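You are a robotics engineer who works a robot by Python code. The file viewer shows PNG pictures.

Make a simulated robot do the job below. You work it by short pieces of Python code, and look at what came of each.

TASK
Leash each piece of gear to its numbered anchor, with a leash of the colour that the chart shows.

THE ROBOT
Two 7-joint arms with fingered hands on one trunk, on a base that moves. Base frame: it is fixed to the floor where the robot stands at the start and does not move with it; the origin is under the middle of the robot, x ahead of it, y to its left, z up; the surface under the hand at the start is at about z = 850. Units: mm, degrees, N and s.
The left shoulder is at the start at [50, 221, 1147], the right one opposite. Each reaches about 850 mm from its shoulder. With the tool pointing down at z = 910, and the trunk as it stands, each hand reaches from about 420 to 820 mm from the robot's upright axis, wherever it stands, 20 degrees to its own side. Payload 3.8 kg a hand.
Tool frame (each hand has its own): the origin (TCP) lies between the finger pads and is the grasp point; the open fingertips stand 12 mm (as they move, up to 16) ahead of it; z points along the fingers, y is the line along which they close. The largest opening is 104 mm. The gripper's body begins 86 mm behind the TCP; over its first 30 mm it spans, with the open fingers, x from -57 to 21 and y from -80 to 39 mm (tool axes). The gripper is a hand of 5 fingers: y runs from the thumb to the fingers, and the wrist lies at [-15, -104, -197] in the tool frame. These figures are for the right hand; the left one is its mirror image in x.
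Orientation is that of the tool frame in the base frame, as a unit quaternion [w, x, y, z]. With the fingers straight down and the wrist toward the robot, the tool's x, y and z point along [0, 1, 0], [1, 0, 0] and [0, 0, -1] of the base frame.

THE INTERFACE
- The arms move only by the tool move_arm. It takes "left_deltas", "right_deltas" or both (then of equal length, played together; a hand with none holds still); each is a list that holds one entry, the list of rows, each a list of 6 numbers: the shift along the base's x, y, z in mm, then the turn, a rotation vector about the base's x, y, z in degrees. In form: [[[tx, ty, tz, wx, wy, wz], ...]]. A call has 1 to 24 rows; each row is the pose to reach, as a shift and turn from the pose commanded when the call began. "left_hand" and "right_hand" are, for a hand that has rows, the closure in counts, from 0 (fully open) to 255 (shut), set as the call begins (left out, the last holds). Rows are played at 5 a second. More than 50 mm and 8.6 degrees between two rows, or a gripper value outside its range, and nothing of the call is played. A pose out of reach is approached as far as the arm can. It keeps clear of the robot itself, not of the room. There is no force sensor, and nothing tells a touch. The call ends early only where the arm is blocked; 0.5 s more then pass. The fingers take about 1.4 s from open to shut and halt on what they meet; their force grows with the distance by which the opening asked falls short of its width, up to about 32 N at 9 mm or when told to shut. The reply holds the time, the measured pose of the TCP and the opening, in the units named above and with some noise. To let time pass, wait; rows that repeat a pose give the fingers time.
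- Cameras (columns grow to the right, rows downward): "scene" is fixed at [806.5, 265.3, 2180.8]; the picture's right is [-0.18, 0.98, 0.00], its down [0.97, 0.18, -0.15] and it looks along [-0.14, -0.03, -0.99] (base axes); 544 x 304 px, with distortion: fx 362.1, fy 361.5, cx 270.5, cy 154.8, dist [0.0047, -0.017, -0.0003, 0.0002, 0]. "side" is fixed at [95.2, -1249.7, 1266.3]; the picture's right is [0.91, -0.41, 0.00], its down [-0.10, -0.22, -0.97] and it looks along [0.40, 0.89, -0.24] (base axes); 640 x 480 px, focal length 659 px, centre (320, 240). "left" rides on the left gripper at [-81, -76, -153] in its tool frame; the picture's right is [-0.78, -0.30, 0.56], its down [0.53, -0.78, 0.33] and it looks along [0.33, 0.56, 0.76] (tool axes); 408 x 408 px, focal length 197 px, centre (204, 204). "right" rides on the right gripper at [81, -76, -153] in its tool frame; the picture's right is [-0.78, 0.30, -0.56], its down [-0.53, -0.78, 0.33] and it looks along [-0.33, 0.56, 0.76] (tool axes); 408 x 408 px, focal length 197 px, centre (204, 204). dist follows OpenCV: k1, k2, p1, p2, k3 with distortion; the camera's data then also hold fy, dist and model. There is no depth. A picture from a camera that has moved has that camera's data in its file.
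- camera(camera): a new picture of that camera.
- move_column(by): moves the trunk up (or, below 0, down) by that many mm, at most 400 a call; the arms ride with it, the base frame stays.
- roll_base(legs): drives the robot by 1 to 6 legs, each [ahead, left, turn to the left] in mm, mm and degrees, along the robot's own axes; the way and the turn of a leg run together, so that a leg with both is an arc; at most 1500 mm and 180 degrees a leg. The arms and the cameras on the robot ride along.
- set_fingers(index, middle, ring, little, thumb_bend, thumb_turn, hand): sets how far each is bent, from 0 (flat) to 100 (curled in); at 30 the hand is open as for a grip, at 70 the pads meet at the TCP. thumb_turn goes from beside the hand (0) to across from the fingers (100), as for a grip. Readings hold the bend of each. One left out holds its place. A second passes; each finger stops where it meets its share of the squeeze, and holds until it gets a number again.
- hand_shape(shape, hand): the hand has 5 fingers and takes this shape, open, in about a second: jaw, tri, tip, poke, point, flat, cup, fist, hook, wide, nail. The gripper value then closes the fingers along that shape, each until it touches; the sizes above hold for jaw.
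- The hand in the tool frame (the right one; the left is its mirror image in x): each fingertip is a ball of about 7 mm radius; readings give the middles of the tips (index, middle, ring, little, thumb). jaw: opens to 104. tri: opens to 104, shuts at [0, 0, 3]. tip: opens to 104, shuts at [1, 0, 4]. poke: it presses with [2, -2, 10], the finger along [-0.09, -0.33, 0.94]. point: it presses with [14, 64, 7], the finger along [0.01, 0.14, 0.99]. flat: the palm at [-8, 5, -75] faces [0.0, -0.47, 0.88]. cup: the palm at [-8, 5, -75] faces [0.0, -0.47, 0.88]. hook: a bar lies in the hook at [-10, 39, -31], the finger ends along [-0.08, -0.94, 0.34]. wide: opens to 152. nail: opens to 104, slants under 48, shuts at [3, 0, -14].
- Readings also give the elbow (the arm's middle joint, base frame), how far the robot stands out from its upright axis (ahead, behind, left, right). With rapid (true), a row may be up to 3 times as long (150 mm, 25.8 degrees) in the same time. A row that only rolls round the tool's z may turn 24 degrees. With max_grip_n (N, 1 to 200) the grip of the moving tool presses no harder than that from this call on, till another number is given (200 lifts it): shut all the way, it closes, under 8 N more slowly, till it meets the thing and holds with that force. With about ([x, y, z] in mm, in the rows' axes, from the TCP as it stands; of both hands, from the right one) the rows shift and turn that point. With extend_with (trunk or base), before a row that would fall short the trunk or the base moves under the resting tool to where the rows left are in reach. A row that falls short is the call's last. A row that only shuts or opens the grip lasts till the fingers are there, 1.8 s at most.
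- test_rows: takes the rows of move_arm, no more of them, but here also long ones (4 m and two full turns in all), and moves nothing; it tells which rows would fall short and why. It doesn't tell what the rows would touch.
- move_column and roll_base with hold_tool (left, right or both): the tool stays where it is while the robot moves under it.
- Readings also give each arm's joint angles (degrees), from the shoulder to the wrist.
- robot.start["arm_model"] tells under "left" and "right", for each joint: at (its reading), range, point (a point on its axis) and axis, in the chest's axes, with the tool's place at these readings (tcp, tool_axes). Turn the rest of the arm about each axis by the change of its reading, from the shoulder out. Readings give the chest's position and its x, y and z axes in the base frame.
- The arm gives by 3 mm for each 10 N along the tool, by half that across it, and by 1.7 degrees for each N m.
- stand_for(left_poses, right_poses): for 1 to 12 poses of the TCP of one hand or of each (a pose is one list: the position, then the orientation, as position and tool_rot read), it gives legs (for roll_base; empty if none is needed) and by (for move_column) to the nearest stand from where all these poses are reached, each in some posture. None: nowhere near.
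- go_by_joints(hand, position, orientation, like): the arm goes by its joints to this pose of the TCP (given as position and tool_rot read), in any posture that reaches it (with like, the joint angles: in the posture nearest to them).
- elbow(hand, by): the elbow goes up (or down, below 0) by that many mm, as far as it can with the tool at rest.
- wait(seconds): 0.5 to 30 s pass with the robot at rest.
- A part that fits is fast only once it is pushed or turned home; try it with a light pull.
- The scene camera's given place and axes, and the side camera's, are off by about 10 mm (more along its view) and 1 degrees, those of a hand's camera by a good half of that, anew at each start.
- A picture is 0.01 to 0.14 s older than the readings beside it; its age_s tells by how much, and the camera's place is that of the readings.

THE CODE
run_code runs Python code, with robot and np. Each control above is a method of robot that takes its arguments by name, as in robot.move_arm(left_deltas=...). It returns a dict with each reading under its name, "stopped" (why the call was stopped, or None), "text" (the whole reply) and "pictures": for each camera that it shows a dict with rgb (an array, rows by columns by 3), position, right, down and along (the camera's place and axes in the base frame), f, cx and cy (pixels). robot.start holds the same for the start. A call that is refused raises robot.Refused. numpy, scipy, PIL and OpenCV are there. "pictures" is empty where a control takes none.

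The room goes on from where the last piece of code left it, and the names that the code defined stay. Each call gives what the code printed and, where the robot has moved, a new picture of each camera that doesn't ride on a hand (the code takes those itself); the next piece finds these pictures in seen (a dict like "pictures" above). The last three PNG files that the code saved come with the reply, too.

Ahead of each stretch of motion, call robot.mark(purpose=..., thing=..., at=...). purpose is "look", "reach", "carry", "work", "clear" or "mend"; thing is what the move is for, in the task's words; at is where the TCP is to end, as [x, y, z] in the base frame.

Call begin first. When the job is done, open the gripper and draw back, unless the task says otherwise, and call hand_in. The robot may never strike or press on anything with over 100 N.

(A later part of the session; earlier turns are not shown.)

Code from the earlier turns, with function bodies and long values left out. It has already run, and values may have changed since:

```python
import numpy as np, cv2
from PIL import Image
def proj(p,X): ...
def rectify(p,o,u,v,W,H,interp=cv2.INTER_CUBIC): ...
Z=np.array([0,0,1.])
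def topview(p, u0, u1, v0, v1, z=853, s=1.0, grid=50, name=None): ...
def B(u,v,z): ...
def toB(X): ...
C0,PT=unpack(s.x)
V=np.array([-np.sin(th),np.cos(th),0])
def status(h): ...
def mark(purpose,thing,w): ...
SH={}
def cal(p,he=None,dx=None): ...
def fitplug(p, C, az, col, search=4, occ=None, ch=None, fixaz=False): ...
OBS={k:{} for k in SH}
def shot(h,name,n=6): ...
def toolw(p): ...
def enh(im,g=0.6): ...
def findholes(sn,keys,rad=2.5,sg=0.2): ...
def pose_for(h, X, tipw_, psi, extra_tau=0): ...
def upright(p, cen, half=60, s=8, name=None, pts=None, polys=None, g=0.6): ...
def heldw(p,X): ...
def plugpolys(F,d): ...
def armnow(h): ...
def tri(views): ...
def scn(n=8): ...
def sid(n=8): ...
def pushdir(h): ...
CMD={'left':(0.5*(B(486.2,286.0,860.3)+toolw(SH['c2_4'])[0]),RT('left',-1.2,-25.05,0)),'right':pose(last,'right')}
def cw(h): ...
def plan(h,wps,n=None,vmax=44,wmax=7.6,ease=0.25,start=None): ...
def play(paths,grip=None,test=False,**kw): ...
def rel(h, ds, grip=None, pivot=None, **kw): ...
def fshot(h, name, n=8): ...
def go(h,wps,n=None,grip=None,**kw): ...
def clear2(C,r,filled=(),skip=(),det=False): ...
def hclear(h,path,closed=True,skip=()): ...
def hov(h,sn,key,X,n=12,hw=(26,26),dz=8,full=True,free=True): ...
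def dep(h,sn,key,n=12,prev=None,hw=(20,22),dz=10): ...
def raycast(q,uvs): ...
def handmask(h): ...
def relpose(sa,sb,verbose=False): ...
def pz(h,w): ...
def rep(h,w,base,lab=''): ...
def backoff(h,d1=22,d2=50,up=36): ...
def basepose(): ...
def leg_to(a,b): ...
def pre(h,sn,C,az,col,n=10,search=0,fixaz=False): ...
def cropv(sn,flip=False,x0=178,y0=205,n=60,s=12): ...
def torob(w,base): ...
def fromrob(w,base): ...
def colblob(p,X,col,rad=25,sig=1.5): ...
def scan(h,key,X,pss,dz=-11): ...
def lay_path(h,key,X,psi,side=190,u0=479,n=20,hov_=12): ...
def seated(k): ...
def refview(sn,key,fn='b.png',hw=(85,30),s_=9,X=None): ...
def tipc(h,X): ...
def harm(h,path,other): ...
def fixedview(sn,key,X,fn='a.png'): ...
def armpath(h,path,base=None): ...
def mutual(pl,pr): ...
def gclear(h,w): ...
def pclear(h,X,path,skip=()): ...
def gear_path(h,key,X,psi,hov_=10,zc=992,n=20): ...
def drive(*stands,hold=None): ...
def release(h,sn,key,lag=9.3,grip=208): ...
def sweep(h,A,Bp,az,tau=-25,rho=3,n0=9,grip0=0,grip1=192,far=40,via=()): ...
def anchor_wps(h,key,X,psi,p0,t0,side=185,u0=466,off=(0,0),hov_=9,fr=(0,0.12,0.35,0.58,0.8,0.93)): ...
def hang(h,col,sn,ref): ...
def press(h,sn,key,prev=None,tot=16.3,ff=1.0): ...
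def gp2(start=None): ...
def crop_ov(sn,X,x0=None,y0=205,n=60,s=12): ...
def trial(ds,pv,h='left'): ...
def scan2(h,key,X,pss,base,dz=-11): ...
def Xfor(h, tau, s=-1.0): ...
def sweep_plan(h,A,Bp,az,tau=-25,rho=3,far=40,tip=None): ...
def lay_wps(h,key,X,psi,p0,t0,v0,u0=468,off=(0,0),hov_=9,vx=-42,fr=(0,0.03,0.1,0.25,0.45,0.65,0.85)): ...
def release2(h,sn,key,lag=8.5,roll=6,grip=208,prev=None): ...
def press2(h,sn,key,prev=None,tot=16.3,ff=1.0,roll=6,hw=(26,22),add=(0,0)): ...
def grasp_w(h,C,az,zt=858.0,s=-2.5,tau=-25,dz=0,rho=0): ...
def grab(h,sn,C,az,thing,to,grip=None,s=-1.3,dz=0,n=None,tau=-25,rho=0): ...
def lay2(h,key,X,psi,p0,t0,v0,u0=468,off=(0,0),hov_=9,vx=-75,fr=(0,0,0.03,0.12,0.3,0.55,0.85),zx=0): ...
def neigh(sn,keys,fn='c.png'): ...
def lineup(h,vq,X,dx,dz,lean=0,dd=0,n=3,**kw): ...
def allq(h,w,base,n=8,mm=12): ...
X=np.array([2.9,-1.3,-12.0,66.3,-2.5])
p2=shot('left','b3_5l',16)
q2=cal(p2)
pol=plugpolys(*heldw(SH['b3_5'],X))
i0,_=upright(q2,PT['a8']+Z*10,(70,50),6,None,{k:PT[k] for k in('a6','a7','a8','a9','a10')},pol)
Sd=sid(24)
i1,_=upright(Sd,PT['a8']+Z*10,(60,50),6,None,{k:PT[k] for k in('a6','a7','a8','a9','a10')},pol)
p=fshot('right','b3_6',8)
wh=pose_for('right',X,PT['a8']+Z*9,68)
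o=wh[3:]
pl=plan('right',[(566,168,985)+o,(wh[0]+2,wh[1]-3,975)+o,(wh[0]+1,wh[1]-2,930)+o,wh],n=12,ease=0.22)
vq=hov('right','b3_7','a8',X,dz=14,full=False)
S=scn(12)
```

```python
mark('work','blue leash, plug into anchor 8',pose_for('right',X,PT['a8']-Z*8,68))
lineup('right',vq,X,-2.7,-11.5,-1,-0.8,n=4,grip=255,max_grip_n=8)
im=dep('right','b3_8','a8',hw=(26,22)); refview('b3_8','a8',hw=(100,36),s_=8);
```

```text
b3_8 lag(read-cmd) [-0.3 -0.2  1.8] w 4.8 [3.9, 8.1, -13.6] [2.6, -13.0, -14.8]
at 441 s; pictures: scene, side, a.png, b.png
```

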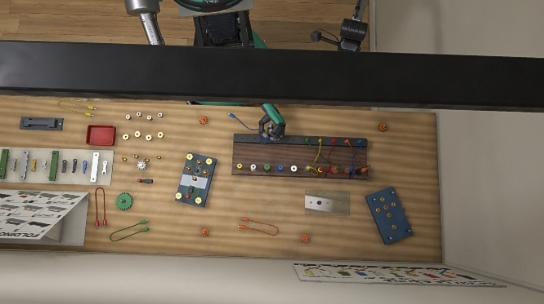

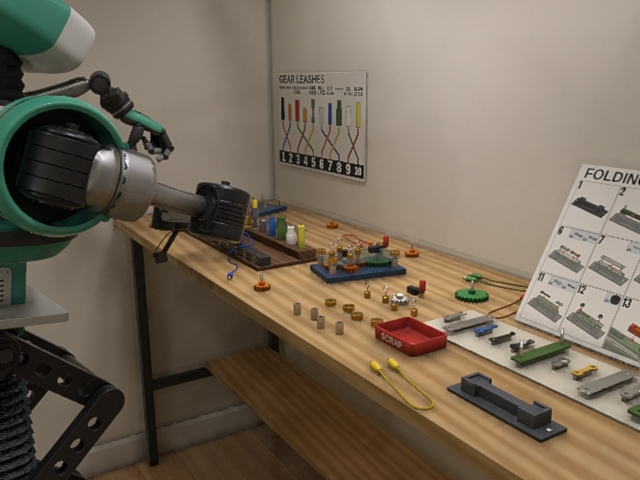

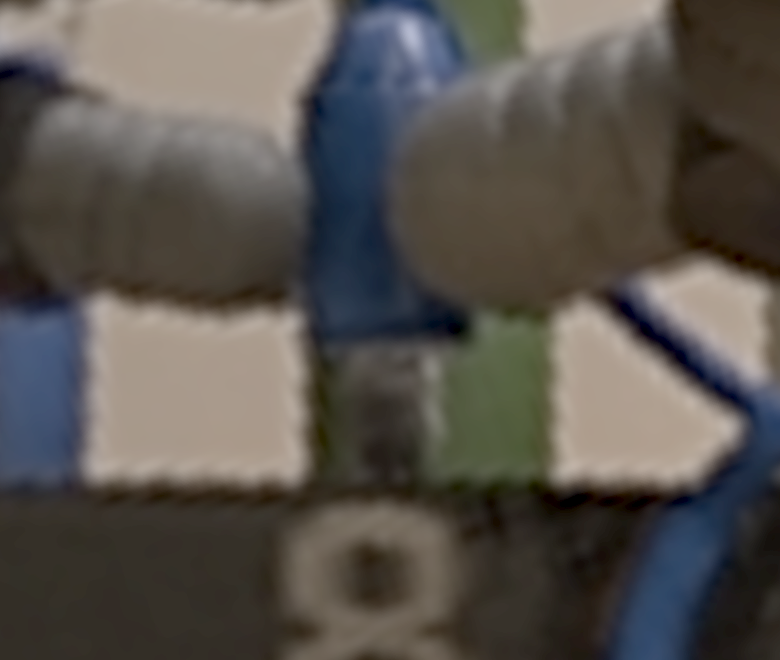

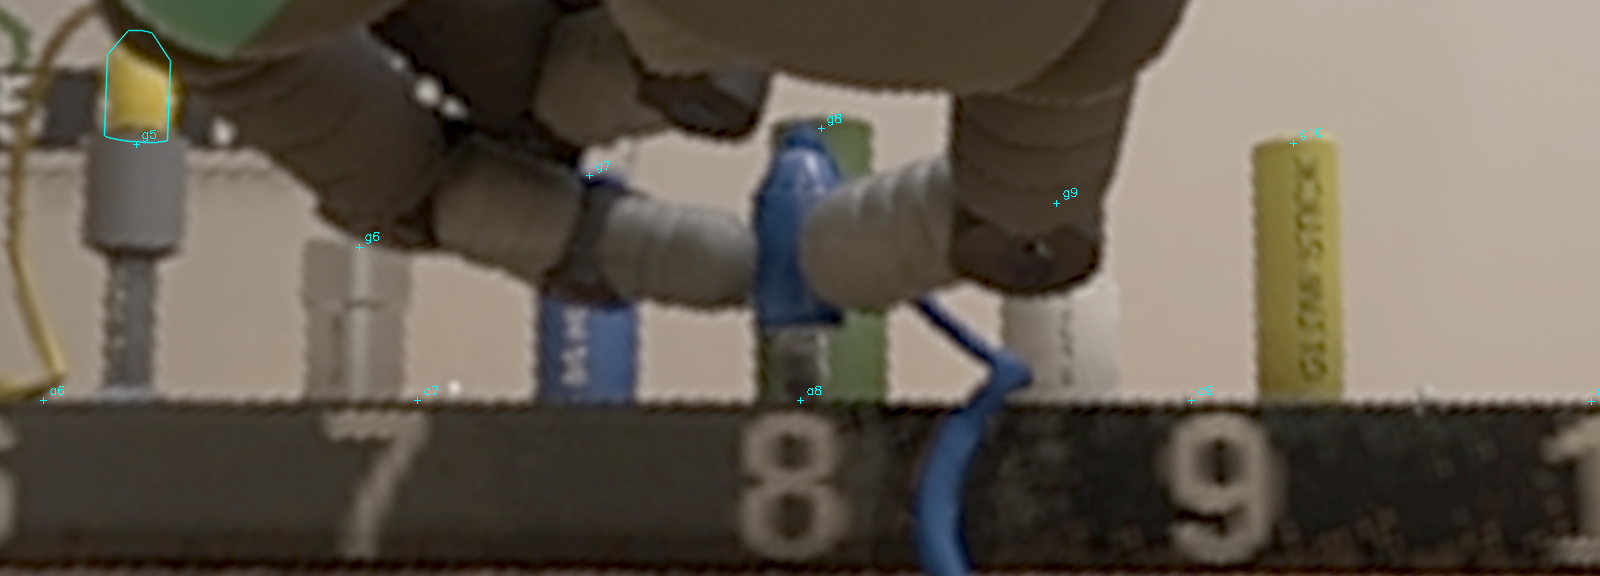

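```python
findholes('b3_6',['a6','a7','a8','a9']); print(OBS['b3_6'], {k:proj(cal(SH['b3_6']),PT[k]).round(1) for k in('a6','a7','a8','a9')})
def ortho(sn,v0,v1,u=548.6,z0=858,z1=884,s=6): return rectify(cal(SH[sn]),B(u,v1,z1),-V/s,-Z/s,int((v1-v0)*s),int((z1-z0)*s))
ims=[enh(ortho(sn,20,260),0.5) for sn in('b3_6','b3_4','b3_7','b3_8')]
for im_ in ims:
    for k in(6,7,8,9,10):
        x=int((260-toB(PT['a%d'%k])[1])*6); cv2.line(im_,(x,0),(x,20),(0,255,255),1)
Image.fromarray(np.vstack(ims)).save('a.png')
ims=[enh(ortho(sn,260,500),0.5) for sn in('y1_10','r1_7','r1_8','y1_6')]
for im_ in ims:
    for k in(1,2,3,4,5):
        x=int((500-toB(PT['a%d'%k])[1])*6); cv2.line(im_,(x,0),(x,20),(0,255,255),1)
Image.fromarray(np.vstack(ims)).save('b.png')
```

```text
{'a6': (array([138.45, 186.65]), 0.2), 'a7': (array([118.65, 231.15]), 0.2), 'a8': (array([ 93.85, 281.75]), 0.2), 'a9': (array([ 69.05, 344.55]), 0.2)} {'a6': array([139.2, 185.6]), 'a7': array([119.2, 230.7]), 'a8': array([ 96.1, 282.7]), 'a9': array([ 69.2, 343.5])}
at 441 s; pictures: a.png, b.png
```

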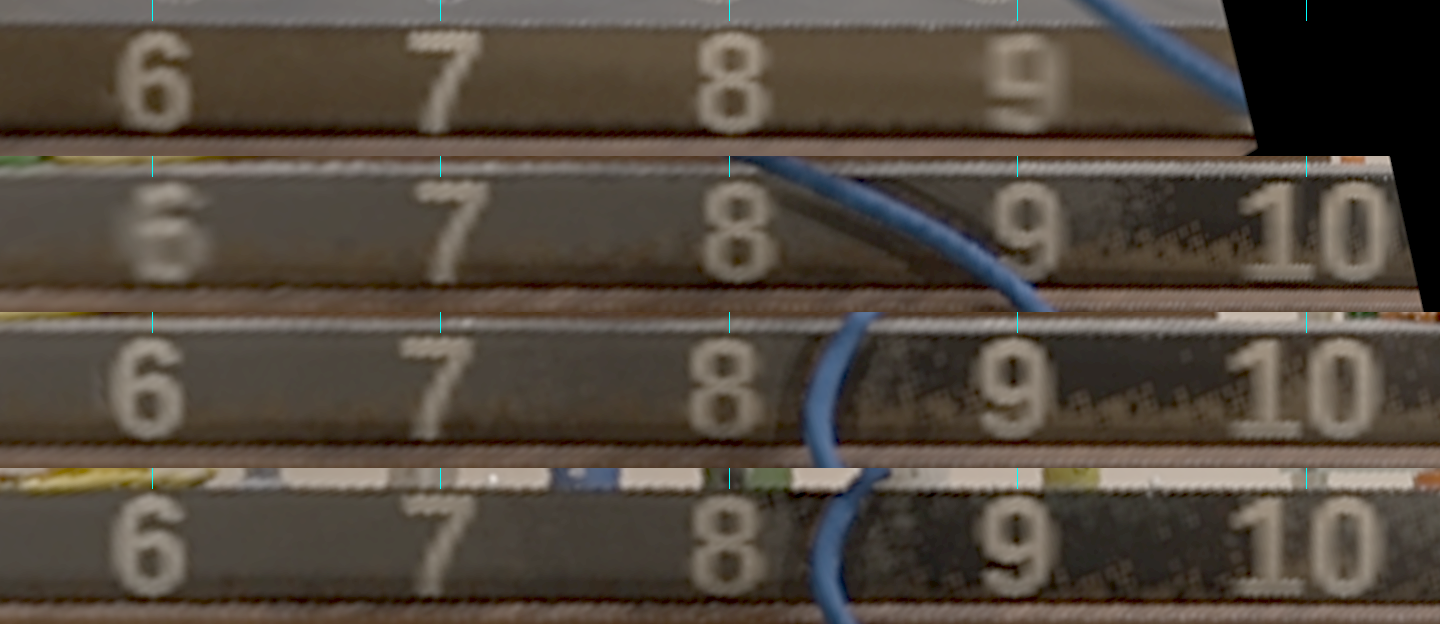

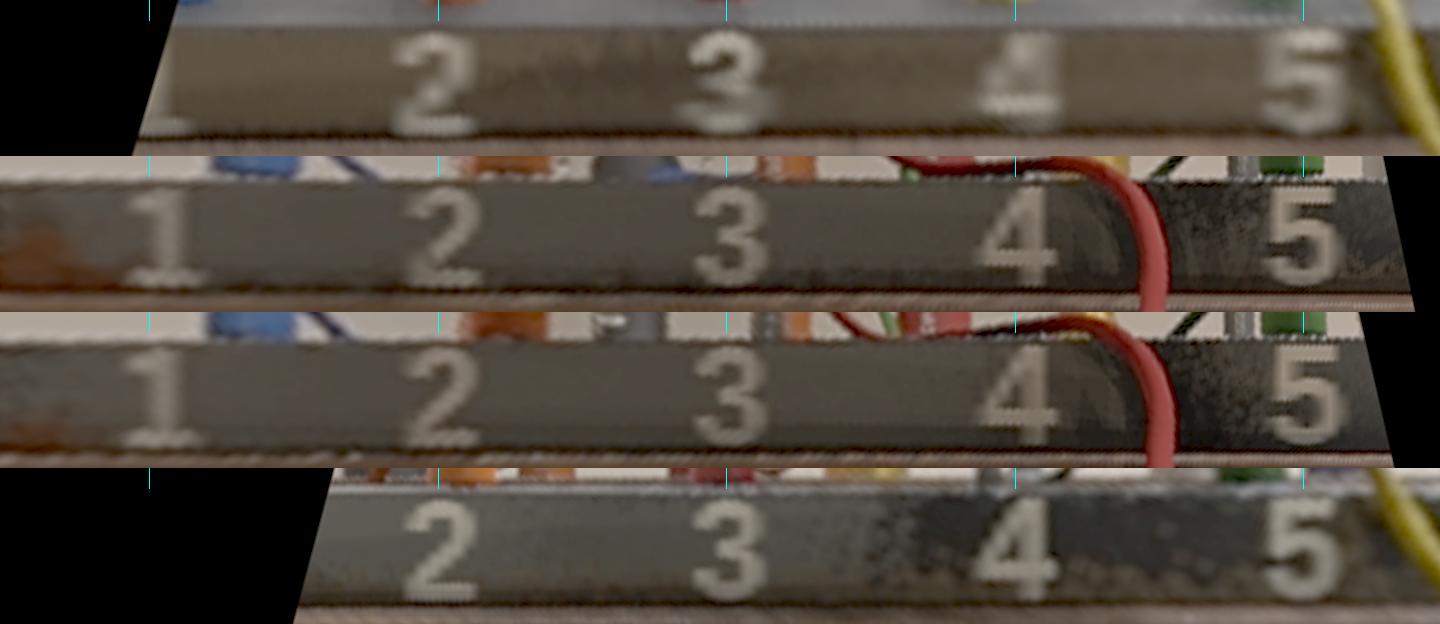

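```python
import time, inspect, linecache
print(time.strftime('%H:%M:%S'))
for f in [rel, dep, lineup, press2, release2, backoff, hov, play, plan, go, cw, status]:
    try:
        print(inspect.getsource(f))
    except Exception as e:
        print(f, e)
print(status())
```

```text
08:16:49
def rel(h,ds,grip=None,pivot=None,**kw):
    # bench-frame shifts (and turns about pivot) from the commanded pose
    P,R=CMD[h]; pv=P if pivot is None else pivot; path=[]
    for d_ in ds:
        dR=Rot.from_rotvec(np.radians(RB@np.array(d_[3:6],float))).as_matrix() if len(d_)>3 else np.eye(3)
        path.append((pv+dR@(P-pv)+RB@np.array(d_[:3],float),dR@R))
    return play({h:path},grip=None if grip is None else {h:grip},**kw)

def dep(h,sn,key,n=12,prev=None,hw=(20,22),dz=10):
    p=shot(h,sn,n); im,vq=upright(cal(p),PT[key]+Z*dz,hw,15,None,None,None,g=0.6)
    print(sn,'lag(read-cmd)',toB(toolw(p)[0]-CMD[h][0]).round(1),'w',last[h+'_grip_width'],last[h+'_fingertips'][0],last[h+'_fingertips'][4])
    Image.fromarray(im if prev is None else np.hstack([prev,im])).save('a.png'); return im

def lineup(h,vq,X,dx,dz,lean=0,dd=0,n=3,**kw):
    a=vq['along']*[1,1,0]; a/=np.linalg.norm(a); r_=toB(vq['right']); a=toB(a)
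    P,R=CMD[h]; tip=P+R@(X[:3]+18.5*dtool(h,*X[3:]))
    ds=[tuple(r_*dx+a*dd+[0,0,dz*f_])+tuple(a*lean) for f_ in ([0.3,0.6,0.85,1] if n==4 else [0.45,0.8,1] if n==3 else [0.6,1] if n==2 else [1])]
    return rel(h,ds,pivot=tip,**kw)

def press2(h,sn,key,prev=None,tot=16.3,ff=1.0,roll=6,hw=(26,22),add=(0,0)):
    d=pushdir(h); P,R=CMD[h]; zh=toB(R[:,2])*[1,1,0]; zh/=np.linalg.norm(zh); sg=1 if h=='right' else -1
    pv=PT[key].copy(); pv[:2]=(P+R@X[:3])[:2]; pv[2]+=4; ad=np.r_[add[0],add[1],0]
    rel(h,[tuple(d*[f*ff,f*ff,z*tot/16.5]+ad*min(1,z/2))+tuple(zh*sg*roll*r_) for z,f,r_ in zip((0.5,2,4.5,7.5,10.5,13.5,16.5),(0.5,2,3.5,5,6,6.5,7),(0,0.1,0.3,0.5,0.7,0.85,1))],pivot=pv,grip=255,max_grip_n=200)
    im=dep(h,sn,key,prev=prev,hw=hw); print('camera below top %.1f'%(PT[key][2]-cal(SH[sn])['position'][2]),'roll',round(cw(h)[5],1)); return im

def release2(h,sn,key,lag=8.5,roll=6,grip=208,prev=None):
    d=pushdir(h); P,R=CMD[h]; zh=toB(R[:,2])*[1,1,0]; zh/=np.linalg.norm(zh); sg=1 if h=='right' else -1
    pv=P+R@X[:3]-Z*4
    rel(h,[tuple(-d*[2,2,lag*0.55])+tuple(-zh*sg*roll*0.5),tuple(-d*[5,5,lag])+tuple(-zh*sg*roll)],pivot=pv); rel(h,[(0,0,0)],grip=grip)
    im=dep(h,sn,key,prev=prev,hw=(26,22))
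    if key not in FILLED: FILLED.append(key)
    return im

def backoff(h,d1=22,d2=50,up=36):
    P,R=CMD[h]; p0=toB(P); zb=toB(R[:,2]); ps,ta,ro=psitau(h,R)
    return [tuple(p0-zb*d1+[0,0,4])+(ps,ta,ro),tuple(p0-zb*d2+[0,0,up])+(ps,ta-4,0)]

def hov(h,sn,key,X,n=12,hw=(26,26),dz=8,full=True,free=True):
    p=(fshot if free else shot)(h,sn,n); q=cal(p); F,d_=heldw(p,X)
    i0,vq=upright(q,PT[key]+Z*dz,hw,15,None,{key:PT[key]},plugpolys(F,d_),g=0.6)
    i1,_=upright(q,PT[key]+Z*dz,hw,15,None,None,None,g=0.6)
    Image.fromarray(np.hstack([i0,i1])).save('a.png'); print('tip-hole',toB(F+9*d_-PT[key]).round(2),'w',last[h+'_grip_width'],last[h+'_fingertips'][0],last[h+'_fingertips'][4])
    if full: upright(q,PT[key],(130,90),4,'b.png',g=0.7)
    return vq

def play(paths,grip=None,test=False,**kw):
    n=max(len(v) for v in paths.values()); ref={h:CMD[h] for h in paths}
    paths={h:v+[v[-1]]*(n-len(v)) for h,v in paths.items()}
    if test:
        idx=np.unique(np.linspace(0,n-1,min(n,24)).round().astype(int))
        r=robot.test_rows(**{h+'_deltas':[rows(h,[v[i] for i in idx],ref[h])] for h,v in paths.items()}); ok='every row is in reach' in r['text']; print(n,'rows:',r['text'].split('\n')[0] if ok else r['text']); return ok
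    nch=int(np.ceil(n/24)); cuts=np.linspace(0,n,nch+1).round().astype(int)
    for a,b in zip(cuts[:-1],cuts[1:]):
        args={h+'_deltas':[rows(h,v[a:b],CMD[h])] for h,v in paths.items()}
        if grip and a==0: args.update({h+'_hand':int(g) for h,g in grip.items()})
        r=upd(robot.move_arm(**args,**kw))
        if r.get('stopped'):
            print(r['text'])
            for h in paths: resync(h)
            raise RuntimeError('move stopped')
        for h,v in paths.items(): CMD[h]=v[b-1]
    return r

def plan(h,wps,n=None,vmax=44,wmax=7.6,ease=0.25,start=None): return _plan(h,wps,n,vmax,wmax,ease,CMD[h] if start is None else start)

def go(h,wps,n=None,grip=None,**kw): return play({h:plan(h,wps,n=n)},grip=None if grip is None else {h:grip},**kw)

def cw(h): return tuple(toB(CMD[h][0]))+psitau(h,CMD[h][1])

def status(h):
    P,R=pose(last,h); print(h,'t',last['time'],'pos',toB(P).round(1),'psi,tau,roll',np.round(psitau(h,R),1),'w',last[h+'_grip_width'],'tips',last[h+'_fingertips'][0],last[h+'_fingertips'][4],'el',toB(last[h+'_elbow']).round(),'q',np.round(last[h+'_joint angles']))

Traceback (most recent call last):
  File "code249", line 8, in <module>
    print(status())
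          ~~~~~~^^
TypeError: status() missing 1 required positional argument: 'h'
at 441 s; pictures: none, as the robot has not moved
```

```python
h='right'
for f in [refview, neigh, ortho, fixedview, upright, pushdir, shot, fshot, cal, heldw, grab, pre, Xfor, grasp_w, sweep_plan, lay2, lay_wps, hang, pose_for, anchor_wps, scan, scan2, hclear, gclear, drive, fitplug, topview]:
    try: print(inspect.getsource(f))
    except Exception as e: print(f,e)
status('right'); print(np.round(cw('right'),2))
im=dep(h,'b3_9','a8',hw=(26,22))
```

```text
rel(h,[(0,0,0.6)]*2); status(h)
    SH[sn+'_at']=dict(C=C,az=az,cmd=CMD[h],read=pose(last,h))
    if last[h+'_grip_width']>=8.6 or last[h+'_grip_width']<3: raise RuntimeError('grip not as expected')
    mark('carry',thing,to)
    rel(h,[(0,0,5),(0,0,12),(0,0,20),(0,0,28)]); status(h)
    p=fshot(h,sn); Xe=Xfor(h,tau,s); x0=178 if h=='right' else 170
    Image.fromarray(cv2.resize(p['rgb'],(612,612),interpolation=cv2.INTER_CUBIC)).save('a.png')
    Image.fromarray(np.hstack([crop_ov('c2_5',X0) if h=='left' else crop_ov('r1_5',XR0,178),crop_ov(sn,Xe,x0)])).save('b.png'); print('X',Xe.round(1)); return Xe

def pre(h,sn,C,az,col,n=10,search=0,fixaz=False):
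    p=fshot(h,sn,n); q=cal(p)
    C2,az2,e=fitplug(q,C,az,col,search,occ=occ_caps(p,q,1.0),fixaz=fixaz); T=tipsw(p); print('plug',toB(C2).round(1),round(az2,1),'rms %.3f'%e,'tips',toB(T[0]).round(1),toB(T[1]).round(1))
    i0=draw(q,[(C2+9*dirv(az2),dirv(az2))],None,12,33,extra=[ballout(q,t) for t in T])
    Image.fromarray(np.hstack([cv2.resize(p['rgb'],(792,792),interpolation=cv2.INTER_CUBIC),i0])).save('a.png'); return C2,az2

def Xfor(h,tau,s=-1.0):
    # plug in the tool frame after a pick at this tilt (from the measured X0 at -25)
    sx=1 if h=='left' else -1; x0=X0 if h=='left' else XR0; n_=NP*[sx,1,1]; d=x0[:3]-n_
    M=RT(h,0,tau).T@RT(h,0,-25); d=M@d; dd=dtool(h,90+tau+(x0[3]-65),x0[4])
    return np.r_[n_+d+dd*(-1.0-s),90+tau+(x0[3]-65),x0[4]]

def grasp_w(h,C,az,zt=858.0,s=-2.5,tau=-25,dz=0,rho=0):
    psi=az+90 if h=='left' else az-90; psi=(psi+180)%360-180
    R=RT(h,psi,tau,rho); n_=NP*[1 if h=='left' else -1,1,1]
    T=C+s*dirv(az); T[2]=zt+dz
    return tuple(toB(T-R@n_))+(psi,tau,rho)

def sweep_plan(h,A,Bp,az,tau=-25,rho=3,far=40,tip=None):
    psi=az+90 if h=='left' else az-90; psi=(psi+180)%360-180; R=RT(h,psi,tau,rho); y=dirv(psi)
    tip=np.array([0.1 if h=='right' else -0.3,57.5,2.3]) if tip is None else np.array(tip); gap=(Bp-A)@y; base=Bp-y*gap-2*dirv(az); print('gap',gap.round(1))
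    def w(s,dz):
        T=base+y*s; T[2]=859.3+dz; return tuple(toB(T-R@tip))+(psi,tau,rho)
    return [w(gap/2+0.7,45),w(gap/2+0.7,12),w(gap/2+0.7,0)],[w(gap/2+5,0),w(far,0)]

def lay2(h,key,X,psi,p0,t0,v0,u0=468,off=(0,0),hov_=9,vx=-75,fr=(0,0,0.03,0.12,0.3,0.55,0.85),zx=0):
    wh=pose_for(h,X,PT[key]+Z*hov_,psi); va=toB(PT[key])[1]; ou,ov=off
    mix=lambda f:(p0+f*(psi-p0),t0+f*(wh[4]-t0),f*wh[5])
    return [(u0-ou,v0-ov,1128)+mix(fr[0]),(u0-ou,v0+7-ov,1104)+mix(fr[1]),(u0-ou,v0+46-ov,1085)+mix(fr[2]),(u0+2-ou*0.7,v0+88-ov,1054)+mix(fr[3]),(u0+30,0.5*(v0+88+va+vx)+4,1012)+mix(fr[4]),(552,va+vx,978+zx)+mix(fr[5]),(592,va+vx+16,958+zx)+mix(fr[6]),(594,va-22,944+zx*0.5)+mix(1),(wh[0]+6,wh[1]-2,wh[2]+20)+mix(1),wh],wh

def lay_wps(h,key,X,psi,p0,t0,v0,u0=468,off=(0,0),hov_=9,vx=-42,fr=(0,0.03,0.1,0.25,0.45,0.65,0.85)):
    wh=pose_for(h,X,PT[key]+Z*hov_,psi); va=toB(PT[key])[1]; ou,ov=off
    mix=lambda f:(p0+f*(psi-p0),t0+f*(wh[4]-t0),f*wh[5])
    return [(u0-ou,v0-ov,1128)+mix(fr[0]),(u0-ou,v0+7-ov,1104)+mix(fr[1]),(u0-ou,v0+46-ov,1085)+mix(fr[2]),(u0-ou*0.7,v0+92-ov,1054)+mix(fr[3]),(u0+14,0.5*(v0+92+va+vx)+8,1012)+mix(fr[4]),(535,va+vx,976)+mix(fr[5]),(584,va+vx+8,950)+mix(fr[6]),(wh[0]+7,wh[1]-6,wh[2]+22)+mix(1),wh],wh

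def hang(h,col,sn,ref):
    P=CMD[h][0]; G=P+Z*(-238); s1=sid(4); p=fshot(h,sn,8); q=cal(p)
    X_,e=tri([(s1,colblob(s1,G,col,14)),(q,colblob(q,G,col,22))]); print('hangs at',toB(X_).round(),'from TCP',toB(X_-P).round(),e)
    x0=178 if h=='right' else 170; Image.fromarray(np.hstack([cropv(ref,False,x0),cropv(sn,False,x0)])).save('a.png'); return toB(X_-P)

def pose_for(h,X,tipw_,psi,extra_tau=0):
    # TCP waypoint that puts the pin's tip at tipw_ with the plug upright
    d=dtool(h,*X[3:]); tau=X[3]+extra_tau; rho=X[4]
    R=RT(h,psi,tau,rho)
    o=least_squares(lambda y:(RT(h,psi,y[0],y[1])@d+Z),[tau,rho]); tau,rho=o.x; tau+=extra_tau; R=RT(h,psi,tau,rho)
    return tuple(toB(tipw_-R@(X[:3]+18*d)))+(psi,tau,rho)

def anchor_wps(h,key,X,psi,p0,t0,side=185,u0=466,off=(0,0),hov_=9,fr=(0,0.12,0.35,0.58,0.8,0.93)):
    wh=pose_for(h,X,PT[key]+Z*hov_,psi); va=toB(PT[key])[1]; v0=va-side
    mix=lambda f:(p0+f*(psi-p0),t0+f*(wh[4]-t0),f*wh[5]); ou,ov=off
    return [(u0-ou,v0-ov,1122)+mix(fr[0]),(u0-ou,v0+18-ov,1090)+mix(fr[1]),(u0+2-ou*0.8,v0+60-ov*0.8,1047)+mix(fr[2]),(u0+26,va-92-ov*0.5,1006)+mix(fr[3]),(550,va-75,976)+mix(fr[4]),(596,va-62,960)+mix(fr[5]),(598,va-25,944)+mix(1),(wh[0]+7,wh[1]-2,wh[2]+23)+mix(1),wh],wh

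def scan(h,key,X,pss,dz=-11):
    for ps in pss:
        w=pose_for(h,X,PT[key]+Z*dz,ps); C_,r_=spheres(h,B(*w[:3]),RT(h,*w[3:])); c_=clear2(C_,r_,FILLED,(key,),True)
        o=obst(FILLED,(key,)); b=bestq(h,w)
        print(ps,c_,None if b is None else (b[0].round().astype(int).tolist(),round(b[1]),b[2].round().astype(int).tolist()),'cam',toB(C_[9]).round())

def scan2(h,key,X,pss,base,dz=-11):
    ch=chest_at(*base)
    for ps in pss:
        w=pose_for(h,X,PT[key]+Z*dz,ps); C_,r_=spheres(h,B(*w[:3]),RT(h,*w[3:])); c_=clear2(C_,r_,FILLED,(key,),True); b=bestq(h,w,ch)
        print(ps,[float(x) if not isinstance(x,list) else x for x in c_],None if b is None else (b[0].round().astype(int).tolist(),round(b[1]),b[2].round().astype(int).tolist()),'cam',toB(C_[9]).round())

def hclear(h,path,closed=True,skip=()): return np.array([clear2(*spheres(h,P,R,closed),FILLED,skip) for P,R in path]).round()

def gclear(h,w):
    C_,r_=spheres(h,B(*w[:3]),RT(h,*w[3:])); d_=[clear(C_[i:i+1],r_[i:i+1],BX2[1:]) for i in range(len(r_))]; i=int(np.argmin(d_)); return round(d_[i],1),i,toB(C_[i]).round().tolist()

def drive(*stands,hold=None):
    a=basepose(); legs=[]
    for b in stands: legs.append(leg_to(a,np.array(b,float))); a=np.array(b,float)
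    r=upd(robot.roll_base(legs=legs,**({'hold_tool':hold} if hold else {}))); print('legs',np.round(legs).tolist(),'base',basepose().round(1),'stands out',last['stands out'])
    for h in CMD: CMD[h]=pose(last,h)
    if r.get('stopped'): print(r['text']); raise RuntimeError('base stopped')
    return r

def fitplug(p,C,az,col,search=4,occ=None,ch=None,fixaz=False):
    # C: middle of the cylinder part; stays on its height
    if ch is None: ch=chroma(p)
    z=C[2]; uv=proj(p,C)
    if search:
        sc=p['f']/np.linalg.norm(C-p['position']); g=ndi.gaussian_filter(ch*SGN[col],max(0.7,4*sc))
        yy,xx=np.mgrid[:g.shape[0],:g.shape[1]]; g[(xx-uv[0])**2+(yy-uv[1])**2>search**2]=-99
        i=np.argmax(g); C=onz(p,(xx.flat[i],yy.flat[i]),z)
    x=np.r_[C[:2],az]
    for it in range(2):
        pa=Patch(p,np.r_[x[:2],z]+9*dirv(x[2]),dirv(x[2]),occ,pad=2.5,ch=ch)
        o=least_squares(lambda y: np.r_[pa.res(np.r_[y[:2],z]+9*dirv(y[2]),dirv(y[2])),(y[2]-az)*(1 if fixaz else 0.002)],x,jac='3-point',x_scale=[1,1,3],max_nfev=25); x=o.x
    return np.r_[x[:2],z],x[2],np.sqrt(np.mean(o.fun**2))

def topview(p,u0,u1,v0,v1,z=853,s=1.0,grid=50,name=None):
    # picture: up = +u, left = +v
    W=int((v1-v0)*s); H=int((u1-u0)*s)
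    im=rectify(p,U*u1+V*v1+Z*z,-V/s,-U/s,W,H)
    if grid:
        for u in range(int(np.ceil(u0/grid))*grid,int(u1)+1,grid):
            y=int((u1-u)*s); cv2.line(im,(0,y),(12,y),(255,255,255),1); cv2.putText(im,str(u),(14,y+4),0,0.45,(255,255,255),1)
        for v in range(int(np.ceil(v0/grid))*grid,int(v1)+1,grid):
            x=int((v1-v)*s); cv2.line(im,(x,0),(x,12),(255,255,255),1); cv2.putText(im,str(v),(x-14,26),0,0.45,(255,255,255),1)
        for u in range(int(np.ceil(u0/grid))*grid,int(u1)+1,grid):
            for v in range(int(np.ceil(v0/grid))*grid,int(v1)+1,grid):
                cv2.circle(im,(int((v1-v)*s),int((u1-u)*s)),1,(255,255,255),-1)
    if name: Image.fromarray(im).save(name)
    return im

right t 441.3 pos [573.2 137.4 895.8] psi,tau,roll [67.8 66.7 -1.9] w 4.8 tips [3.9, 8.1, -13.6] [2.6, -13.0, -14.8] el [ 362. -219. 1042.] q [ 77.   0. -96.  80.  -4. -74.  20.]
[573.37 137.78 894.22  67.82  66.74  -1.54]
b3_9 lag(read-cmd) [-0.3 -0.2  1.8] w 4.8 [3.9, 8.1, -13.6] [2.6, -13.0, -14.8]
at 441 s; pictures: a.png
```

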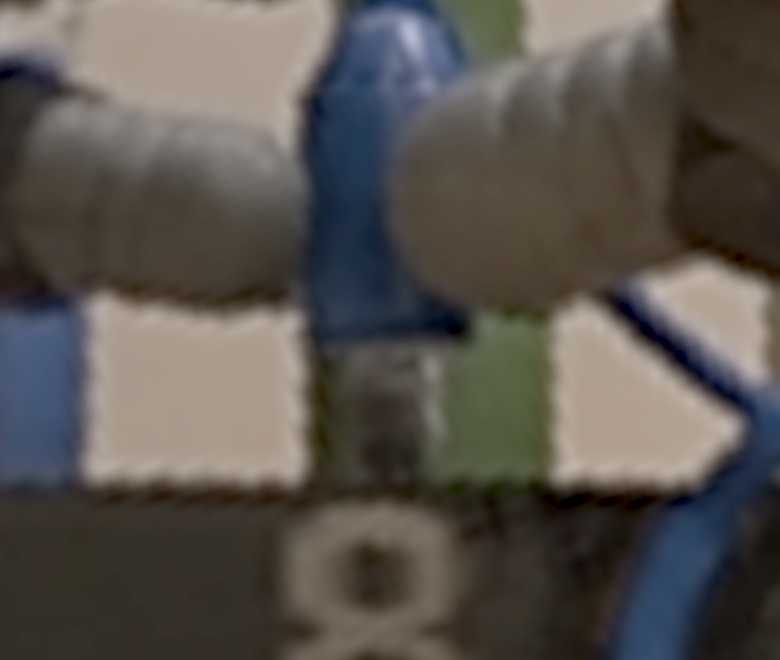

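```python
h='right'
a=vq['along']*[1,1,0]; a/=np.linalg.norm(a); r_=toB(vq['right']); a=toB(a); print(a,r_)
mark('mend','blue leash plug into anchor 8',cw(h)[:3]) if False else None
```

```text
[1.   0.05 0.  ] [ 0.05 -1.    0.  ]
at 441 s; pictures: none, as the robot has not moved
```

```python
mark('mend','blue leash plug into anchor 8',np.array(cw(h)[:3])-a*2-[0,0,0.2])
rel(h,[tuple(-a*0.3-r_*0.1+Z*3.0),tuple(-a*2-r_*0.3+Z*3.2),tuple(-a*2-r_*0.3+Z*1.2),tuple(-a*2-r_*0.3+Z*-0.4)],grip=255,max_grip_n=8)
im=dep(h,'b3_10','a8',prev=im,hw=(26,22))
```

```text
b3_10 lag(read-cmd) [ 0.1 -0.7  0.5] w 5.2 [3.9, 8.1, -13.6] [2.6, -13.0, -14.8]
at 442 s; pictures: scene, side, a.png
```

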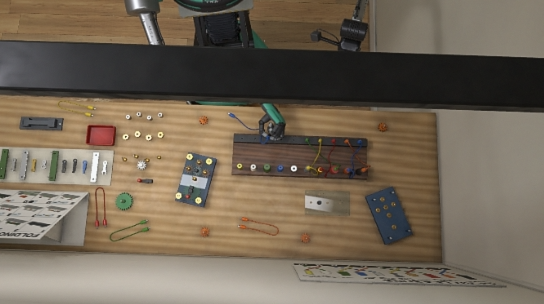

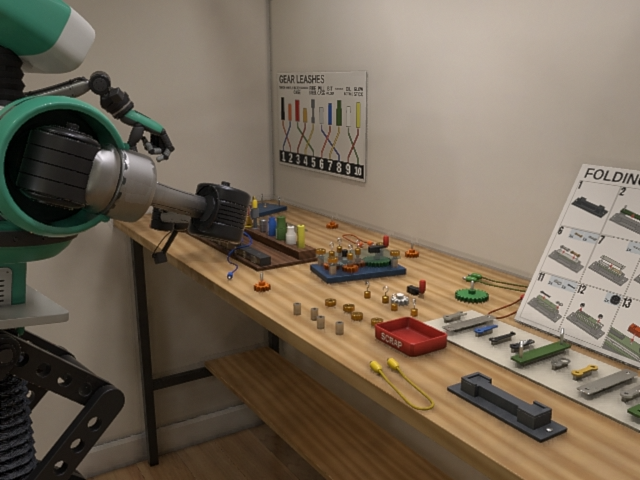

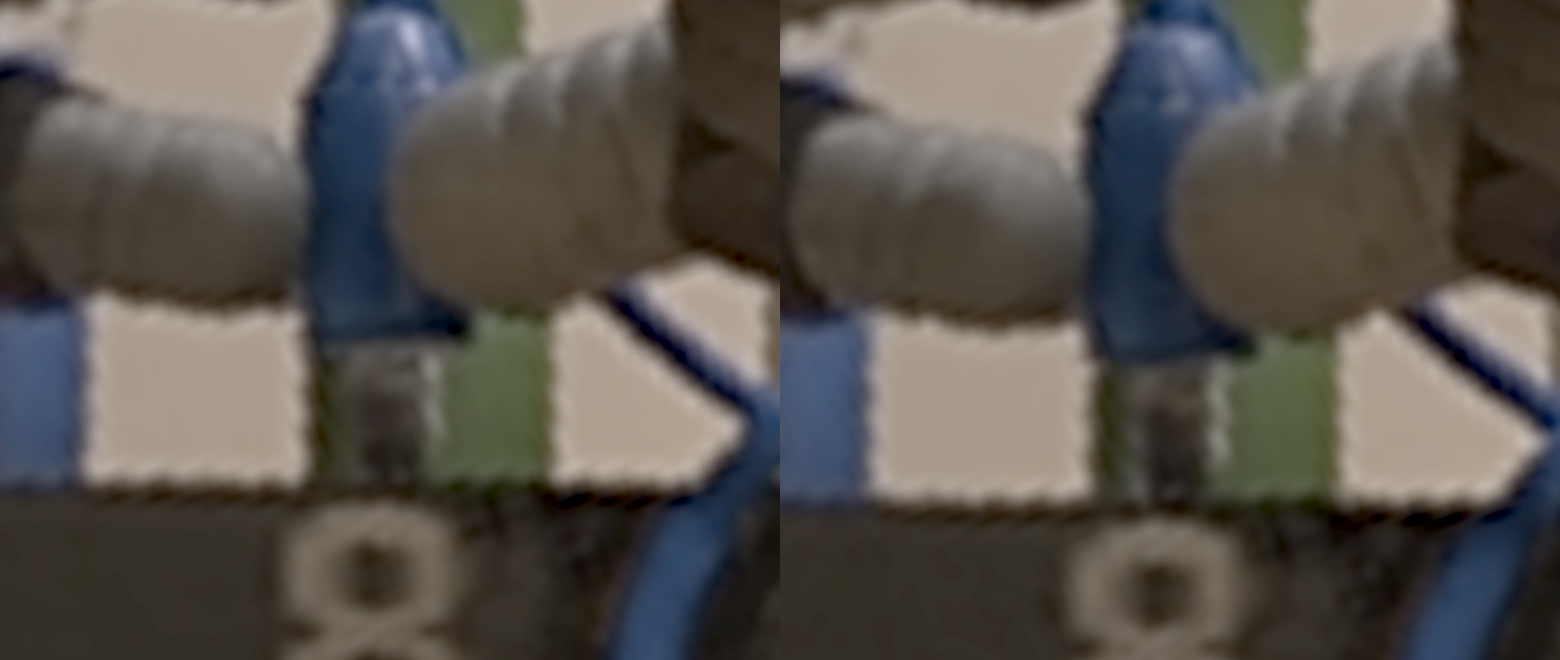

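```python
ims=[]
for sn in ['b3_8','b3_9','b3_10']:
    ims.append(cv2.resize(enh(SH[sn]['rgb'][255:335,178:268],0.6),None,fx=6,fy=6,interpolation=cv2.INTER_CUBIC))
p=shot(h,'b3_11',24); ims.append(cv2.resize(enh(p['rgb'][255:335,178:268],0.6),None,fx=6,fy=6,interpolation=cv2.INTER_CUBIC))
print(toB(toolw(p)[0]-CMD[h][0]).round(1))
Image.fromarray(np.hstack(ims[1:])).save('a.png')
im2,_=upright(cal(p),PT['a8']+Z*10,(26,22),15,None,None,None,g=0.6); Image.fromarray(im2).save('b.png')
```

```text
[ 0.1 -0.7  0.5]
at 442 s; pictures: a.png, b.png
```

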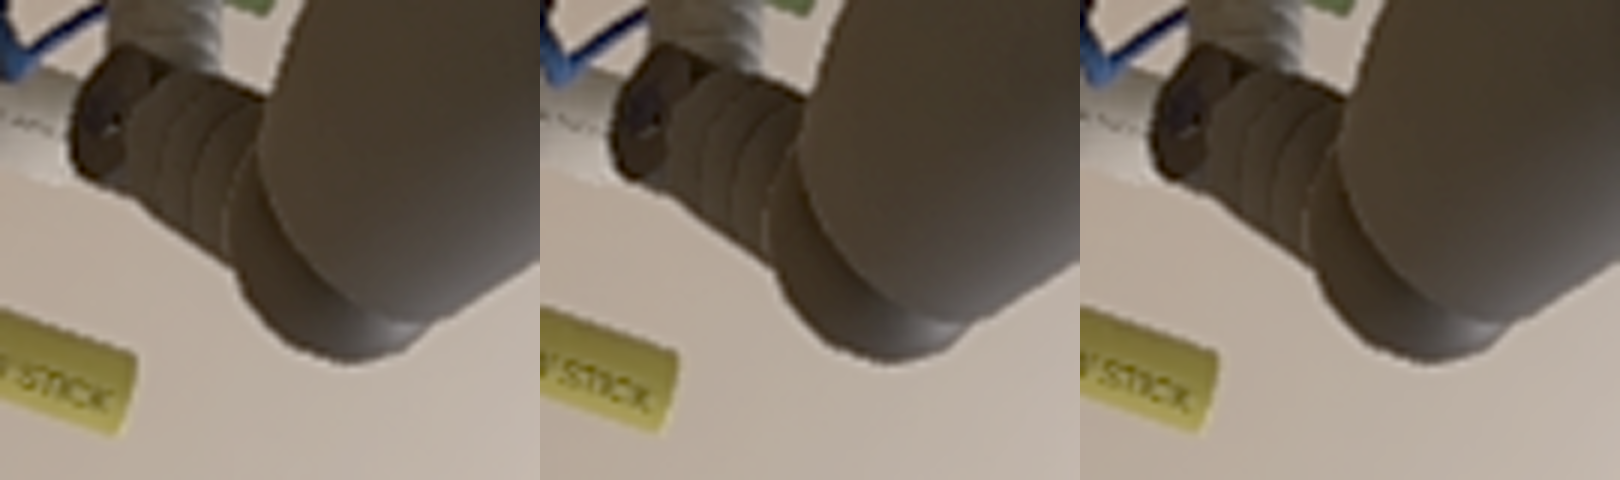

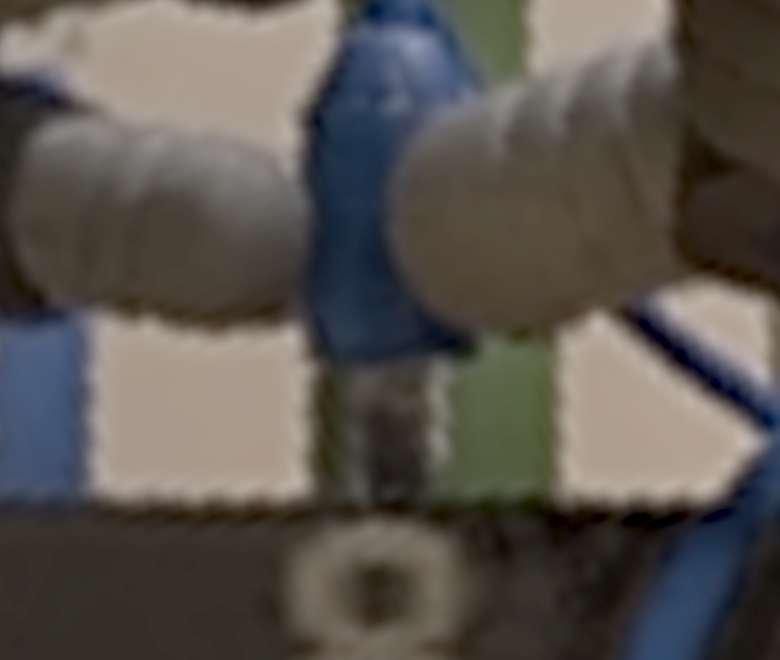

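```python
def handview(sn,X,hw=(14,22),s=15,ref=None):
    # view that rides with the tool: uses the reference picture's camera pose for all
    p=dict(SH[ref or sn]); p['rgb']=SH[sn]['rgb']; q=cal(p); F,d_=heldw(SH[ref or sn],X)
    return upright(q,F-d_*1,hw,s,None,None,None,g=0.6)[0]
ims=[handview(sn,X,ref='b3_7') for sn in ['b3_6','b3_7','b3_9','b3_11']]
for i_ in ims:
    for y in range(0,i_.shape[0],60): cv2.line(i_,(0,y),(8,y),(0,255,255),1)
    for y in range(0,i_.shape[0],12): cv2.circle(i_,(210,y),0,(0,255,255),1)
Image.fromarray(np.hstack(ims)).save('a.png')
for sn in ['b3_6','b3_7','b3_8','b3_11']:
    F,d_=heldw(SH[sn],X); print(sn,toB(F+9.5*d_-PT['a8']).round(1),toB(cal(SH[sn])['position']).round(1))
```

```text
b3_6 [-24.4  64.6  60.7] [368.1 181.9 943.3]
b3_7 [-0.  -0.3  8.6] [391.4 129.3 891.5]
b3_8 [-1.2  2.2 -1.2] [390.2 132.  881.5]
b3_11 [-2.9  1.9 -2.8] [388.5 131.6 880.1]
at 442 s; pictures: a.png
```

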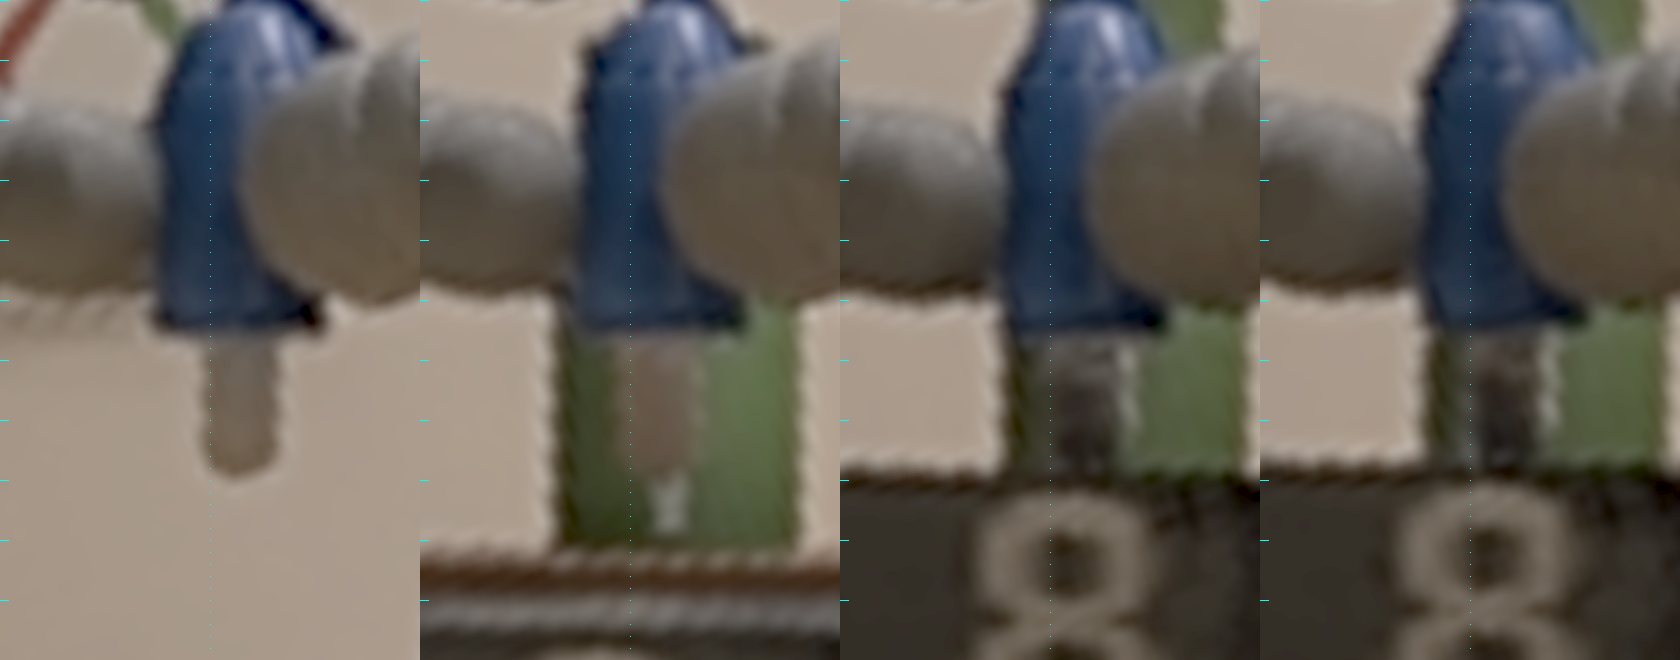

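```python
def prof(sn,ref='b3_7'):
    p=dict(SH[ref]); p['rgb']=SH[sn]['rgb']; q=cal(p); F,d_=heldw(SH[ref],X)
    i_=upright(q,F-d_*1,(30,22),15,None,None,None,g=1.0)[0].astype(float); g=i_.mean(2); out=[]
    for x0,x1 in [(250,380),(690,780)]:
        c=g[400:530,x0:x1].mean(1); hi=c[:25].mean(); lo=c[-20:].mean(); out.append(400+((c-lo)/(hi-lo)).clip(0,1).sum())
    b=(i_[...,2]-i_[...,0])[280:380,450:510].mean(1); out.append(280+((b-b[-20:].mean())/(b[:20].mean()-b[-20:].mean())).clip(0,1).sum())
    lab=g[490:640,340:600]; w=(lab-np.percentile(lab,30)).clip(0)**2; out.append(340+(w.sum(0)*np.arange(260)).sum()/w.sum())
    return np.round(out,1),i_.astype(np.uint8)
ims=[]
for sn in ['b3_8','b3_9','b3_10','b3_11']:
    o,i_=prof(sn); print(sn,o); ims.append(enh(i_,0.6))
Image.fromarray(np.hstack([ims[1],ims[3]])).save('a.png')
```

```text
b3_8 [468.6 475.7 333.  462.8]
b3_9 [468.7 475.7 332.3 463. ]
b3_10 [462.3 469.3 331.7 463. ]
b3_11 [462.3 469.3 330.2 463. ]
at 442 s; pictures: a.png
```

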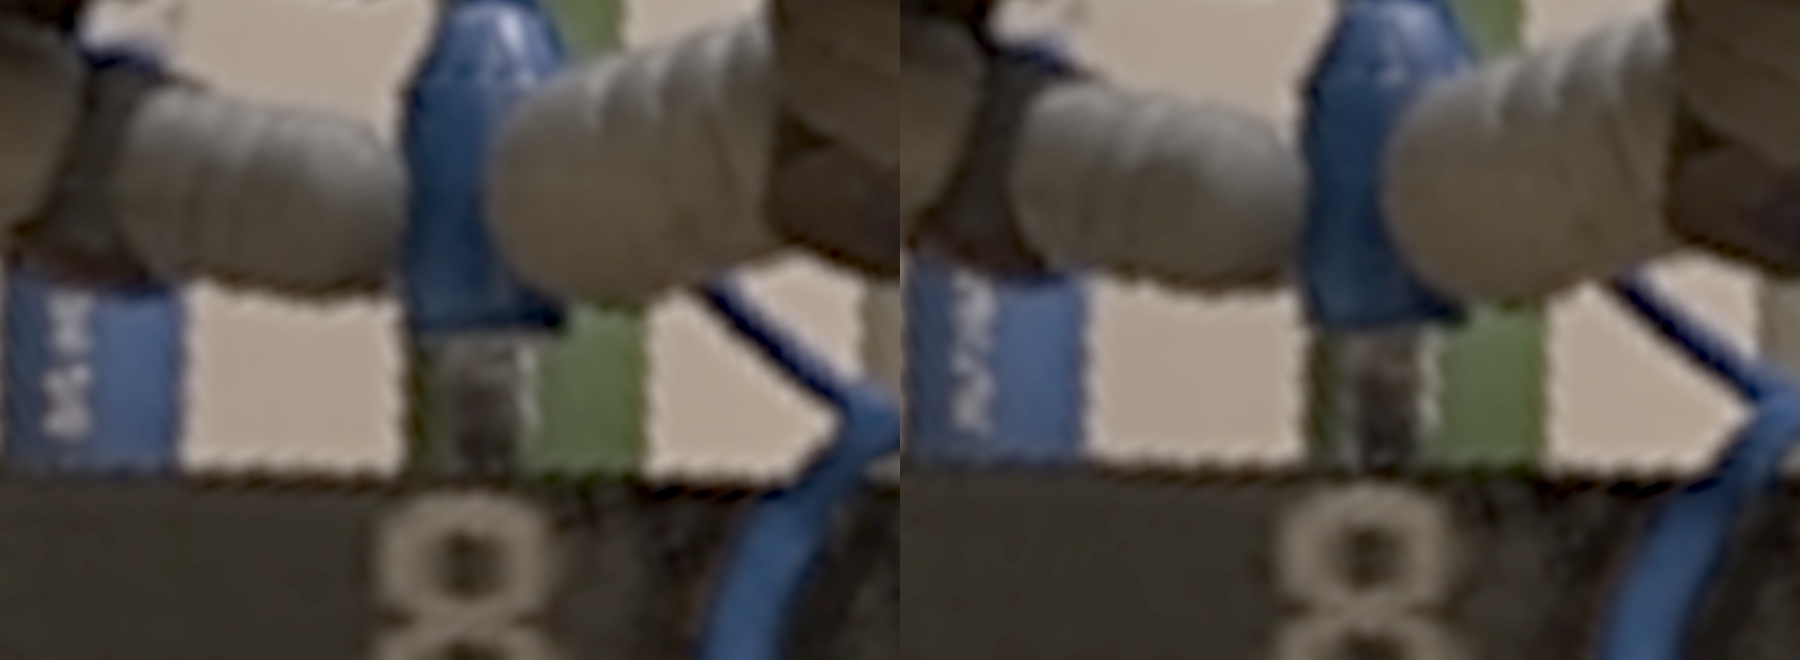

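```python
q=cal(SH['b3_7']); F,d_=heldw(SH['b3_7'],X)
i_,vq7=upright(q,PT['a8']+Z*6,(26,22),15,None,None,None,g=0.6)
q=cal(SH['b3_11']); j_,_=upright(q,PT['a8']+Z*6,(26,22),15,None,None,None,g=0.6)
for k_ in (i_,j_):
    for y in range(0,660,30): cv2.line(k_,(0,y),(10,y),(0,255,255),1); cv2.putText(k_,str(y),(12,y+4),0,0.35,(0,255,255),1)
Image.fromarray(np.hstack([i_,j_])).save('a.png')
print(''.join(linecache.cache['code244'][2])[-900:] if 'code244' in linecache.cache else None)
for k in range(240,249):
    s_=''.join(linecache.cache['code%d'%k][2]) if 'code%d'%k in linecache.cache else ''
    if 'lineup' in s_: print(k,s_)
```

```text
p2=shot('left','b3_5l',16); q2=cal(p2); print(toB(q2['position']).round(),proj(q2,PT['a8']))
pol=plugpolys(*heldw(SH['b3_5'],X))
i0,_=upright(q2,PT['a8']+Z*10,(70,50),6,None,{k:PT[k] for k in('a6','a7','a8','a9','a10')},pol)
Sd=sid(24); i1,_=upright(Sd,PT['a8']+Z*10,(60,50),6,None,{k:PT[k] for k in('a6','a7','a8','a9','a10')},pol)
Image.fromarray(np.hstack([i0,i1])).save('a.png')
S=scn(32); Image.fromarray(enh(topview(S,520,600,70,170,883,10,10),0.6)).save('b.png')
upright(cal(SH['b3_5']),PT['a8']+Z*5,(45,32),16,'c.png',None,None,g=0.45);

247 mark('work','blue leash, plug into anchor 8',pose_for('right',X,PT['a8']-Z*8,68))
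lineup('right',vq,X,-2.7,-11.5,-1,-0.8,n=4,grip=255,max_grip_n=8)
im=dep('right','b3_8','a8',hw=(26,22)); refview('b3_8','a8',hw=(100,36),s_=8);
at 442 s; pictures: a.png
```

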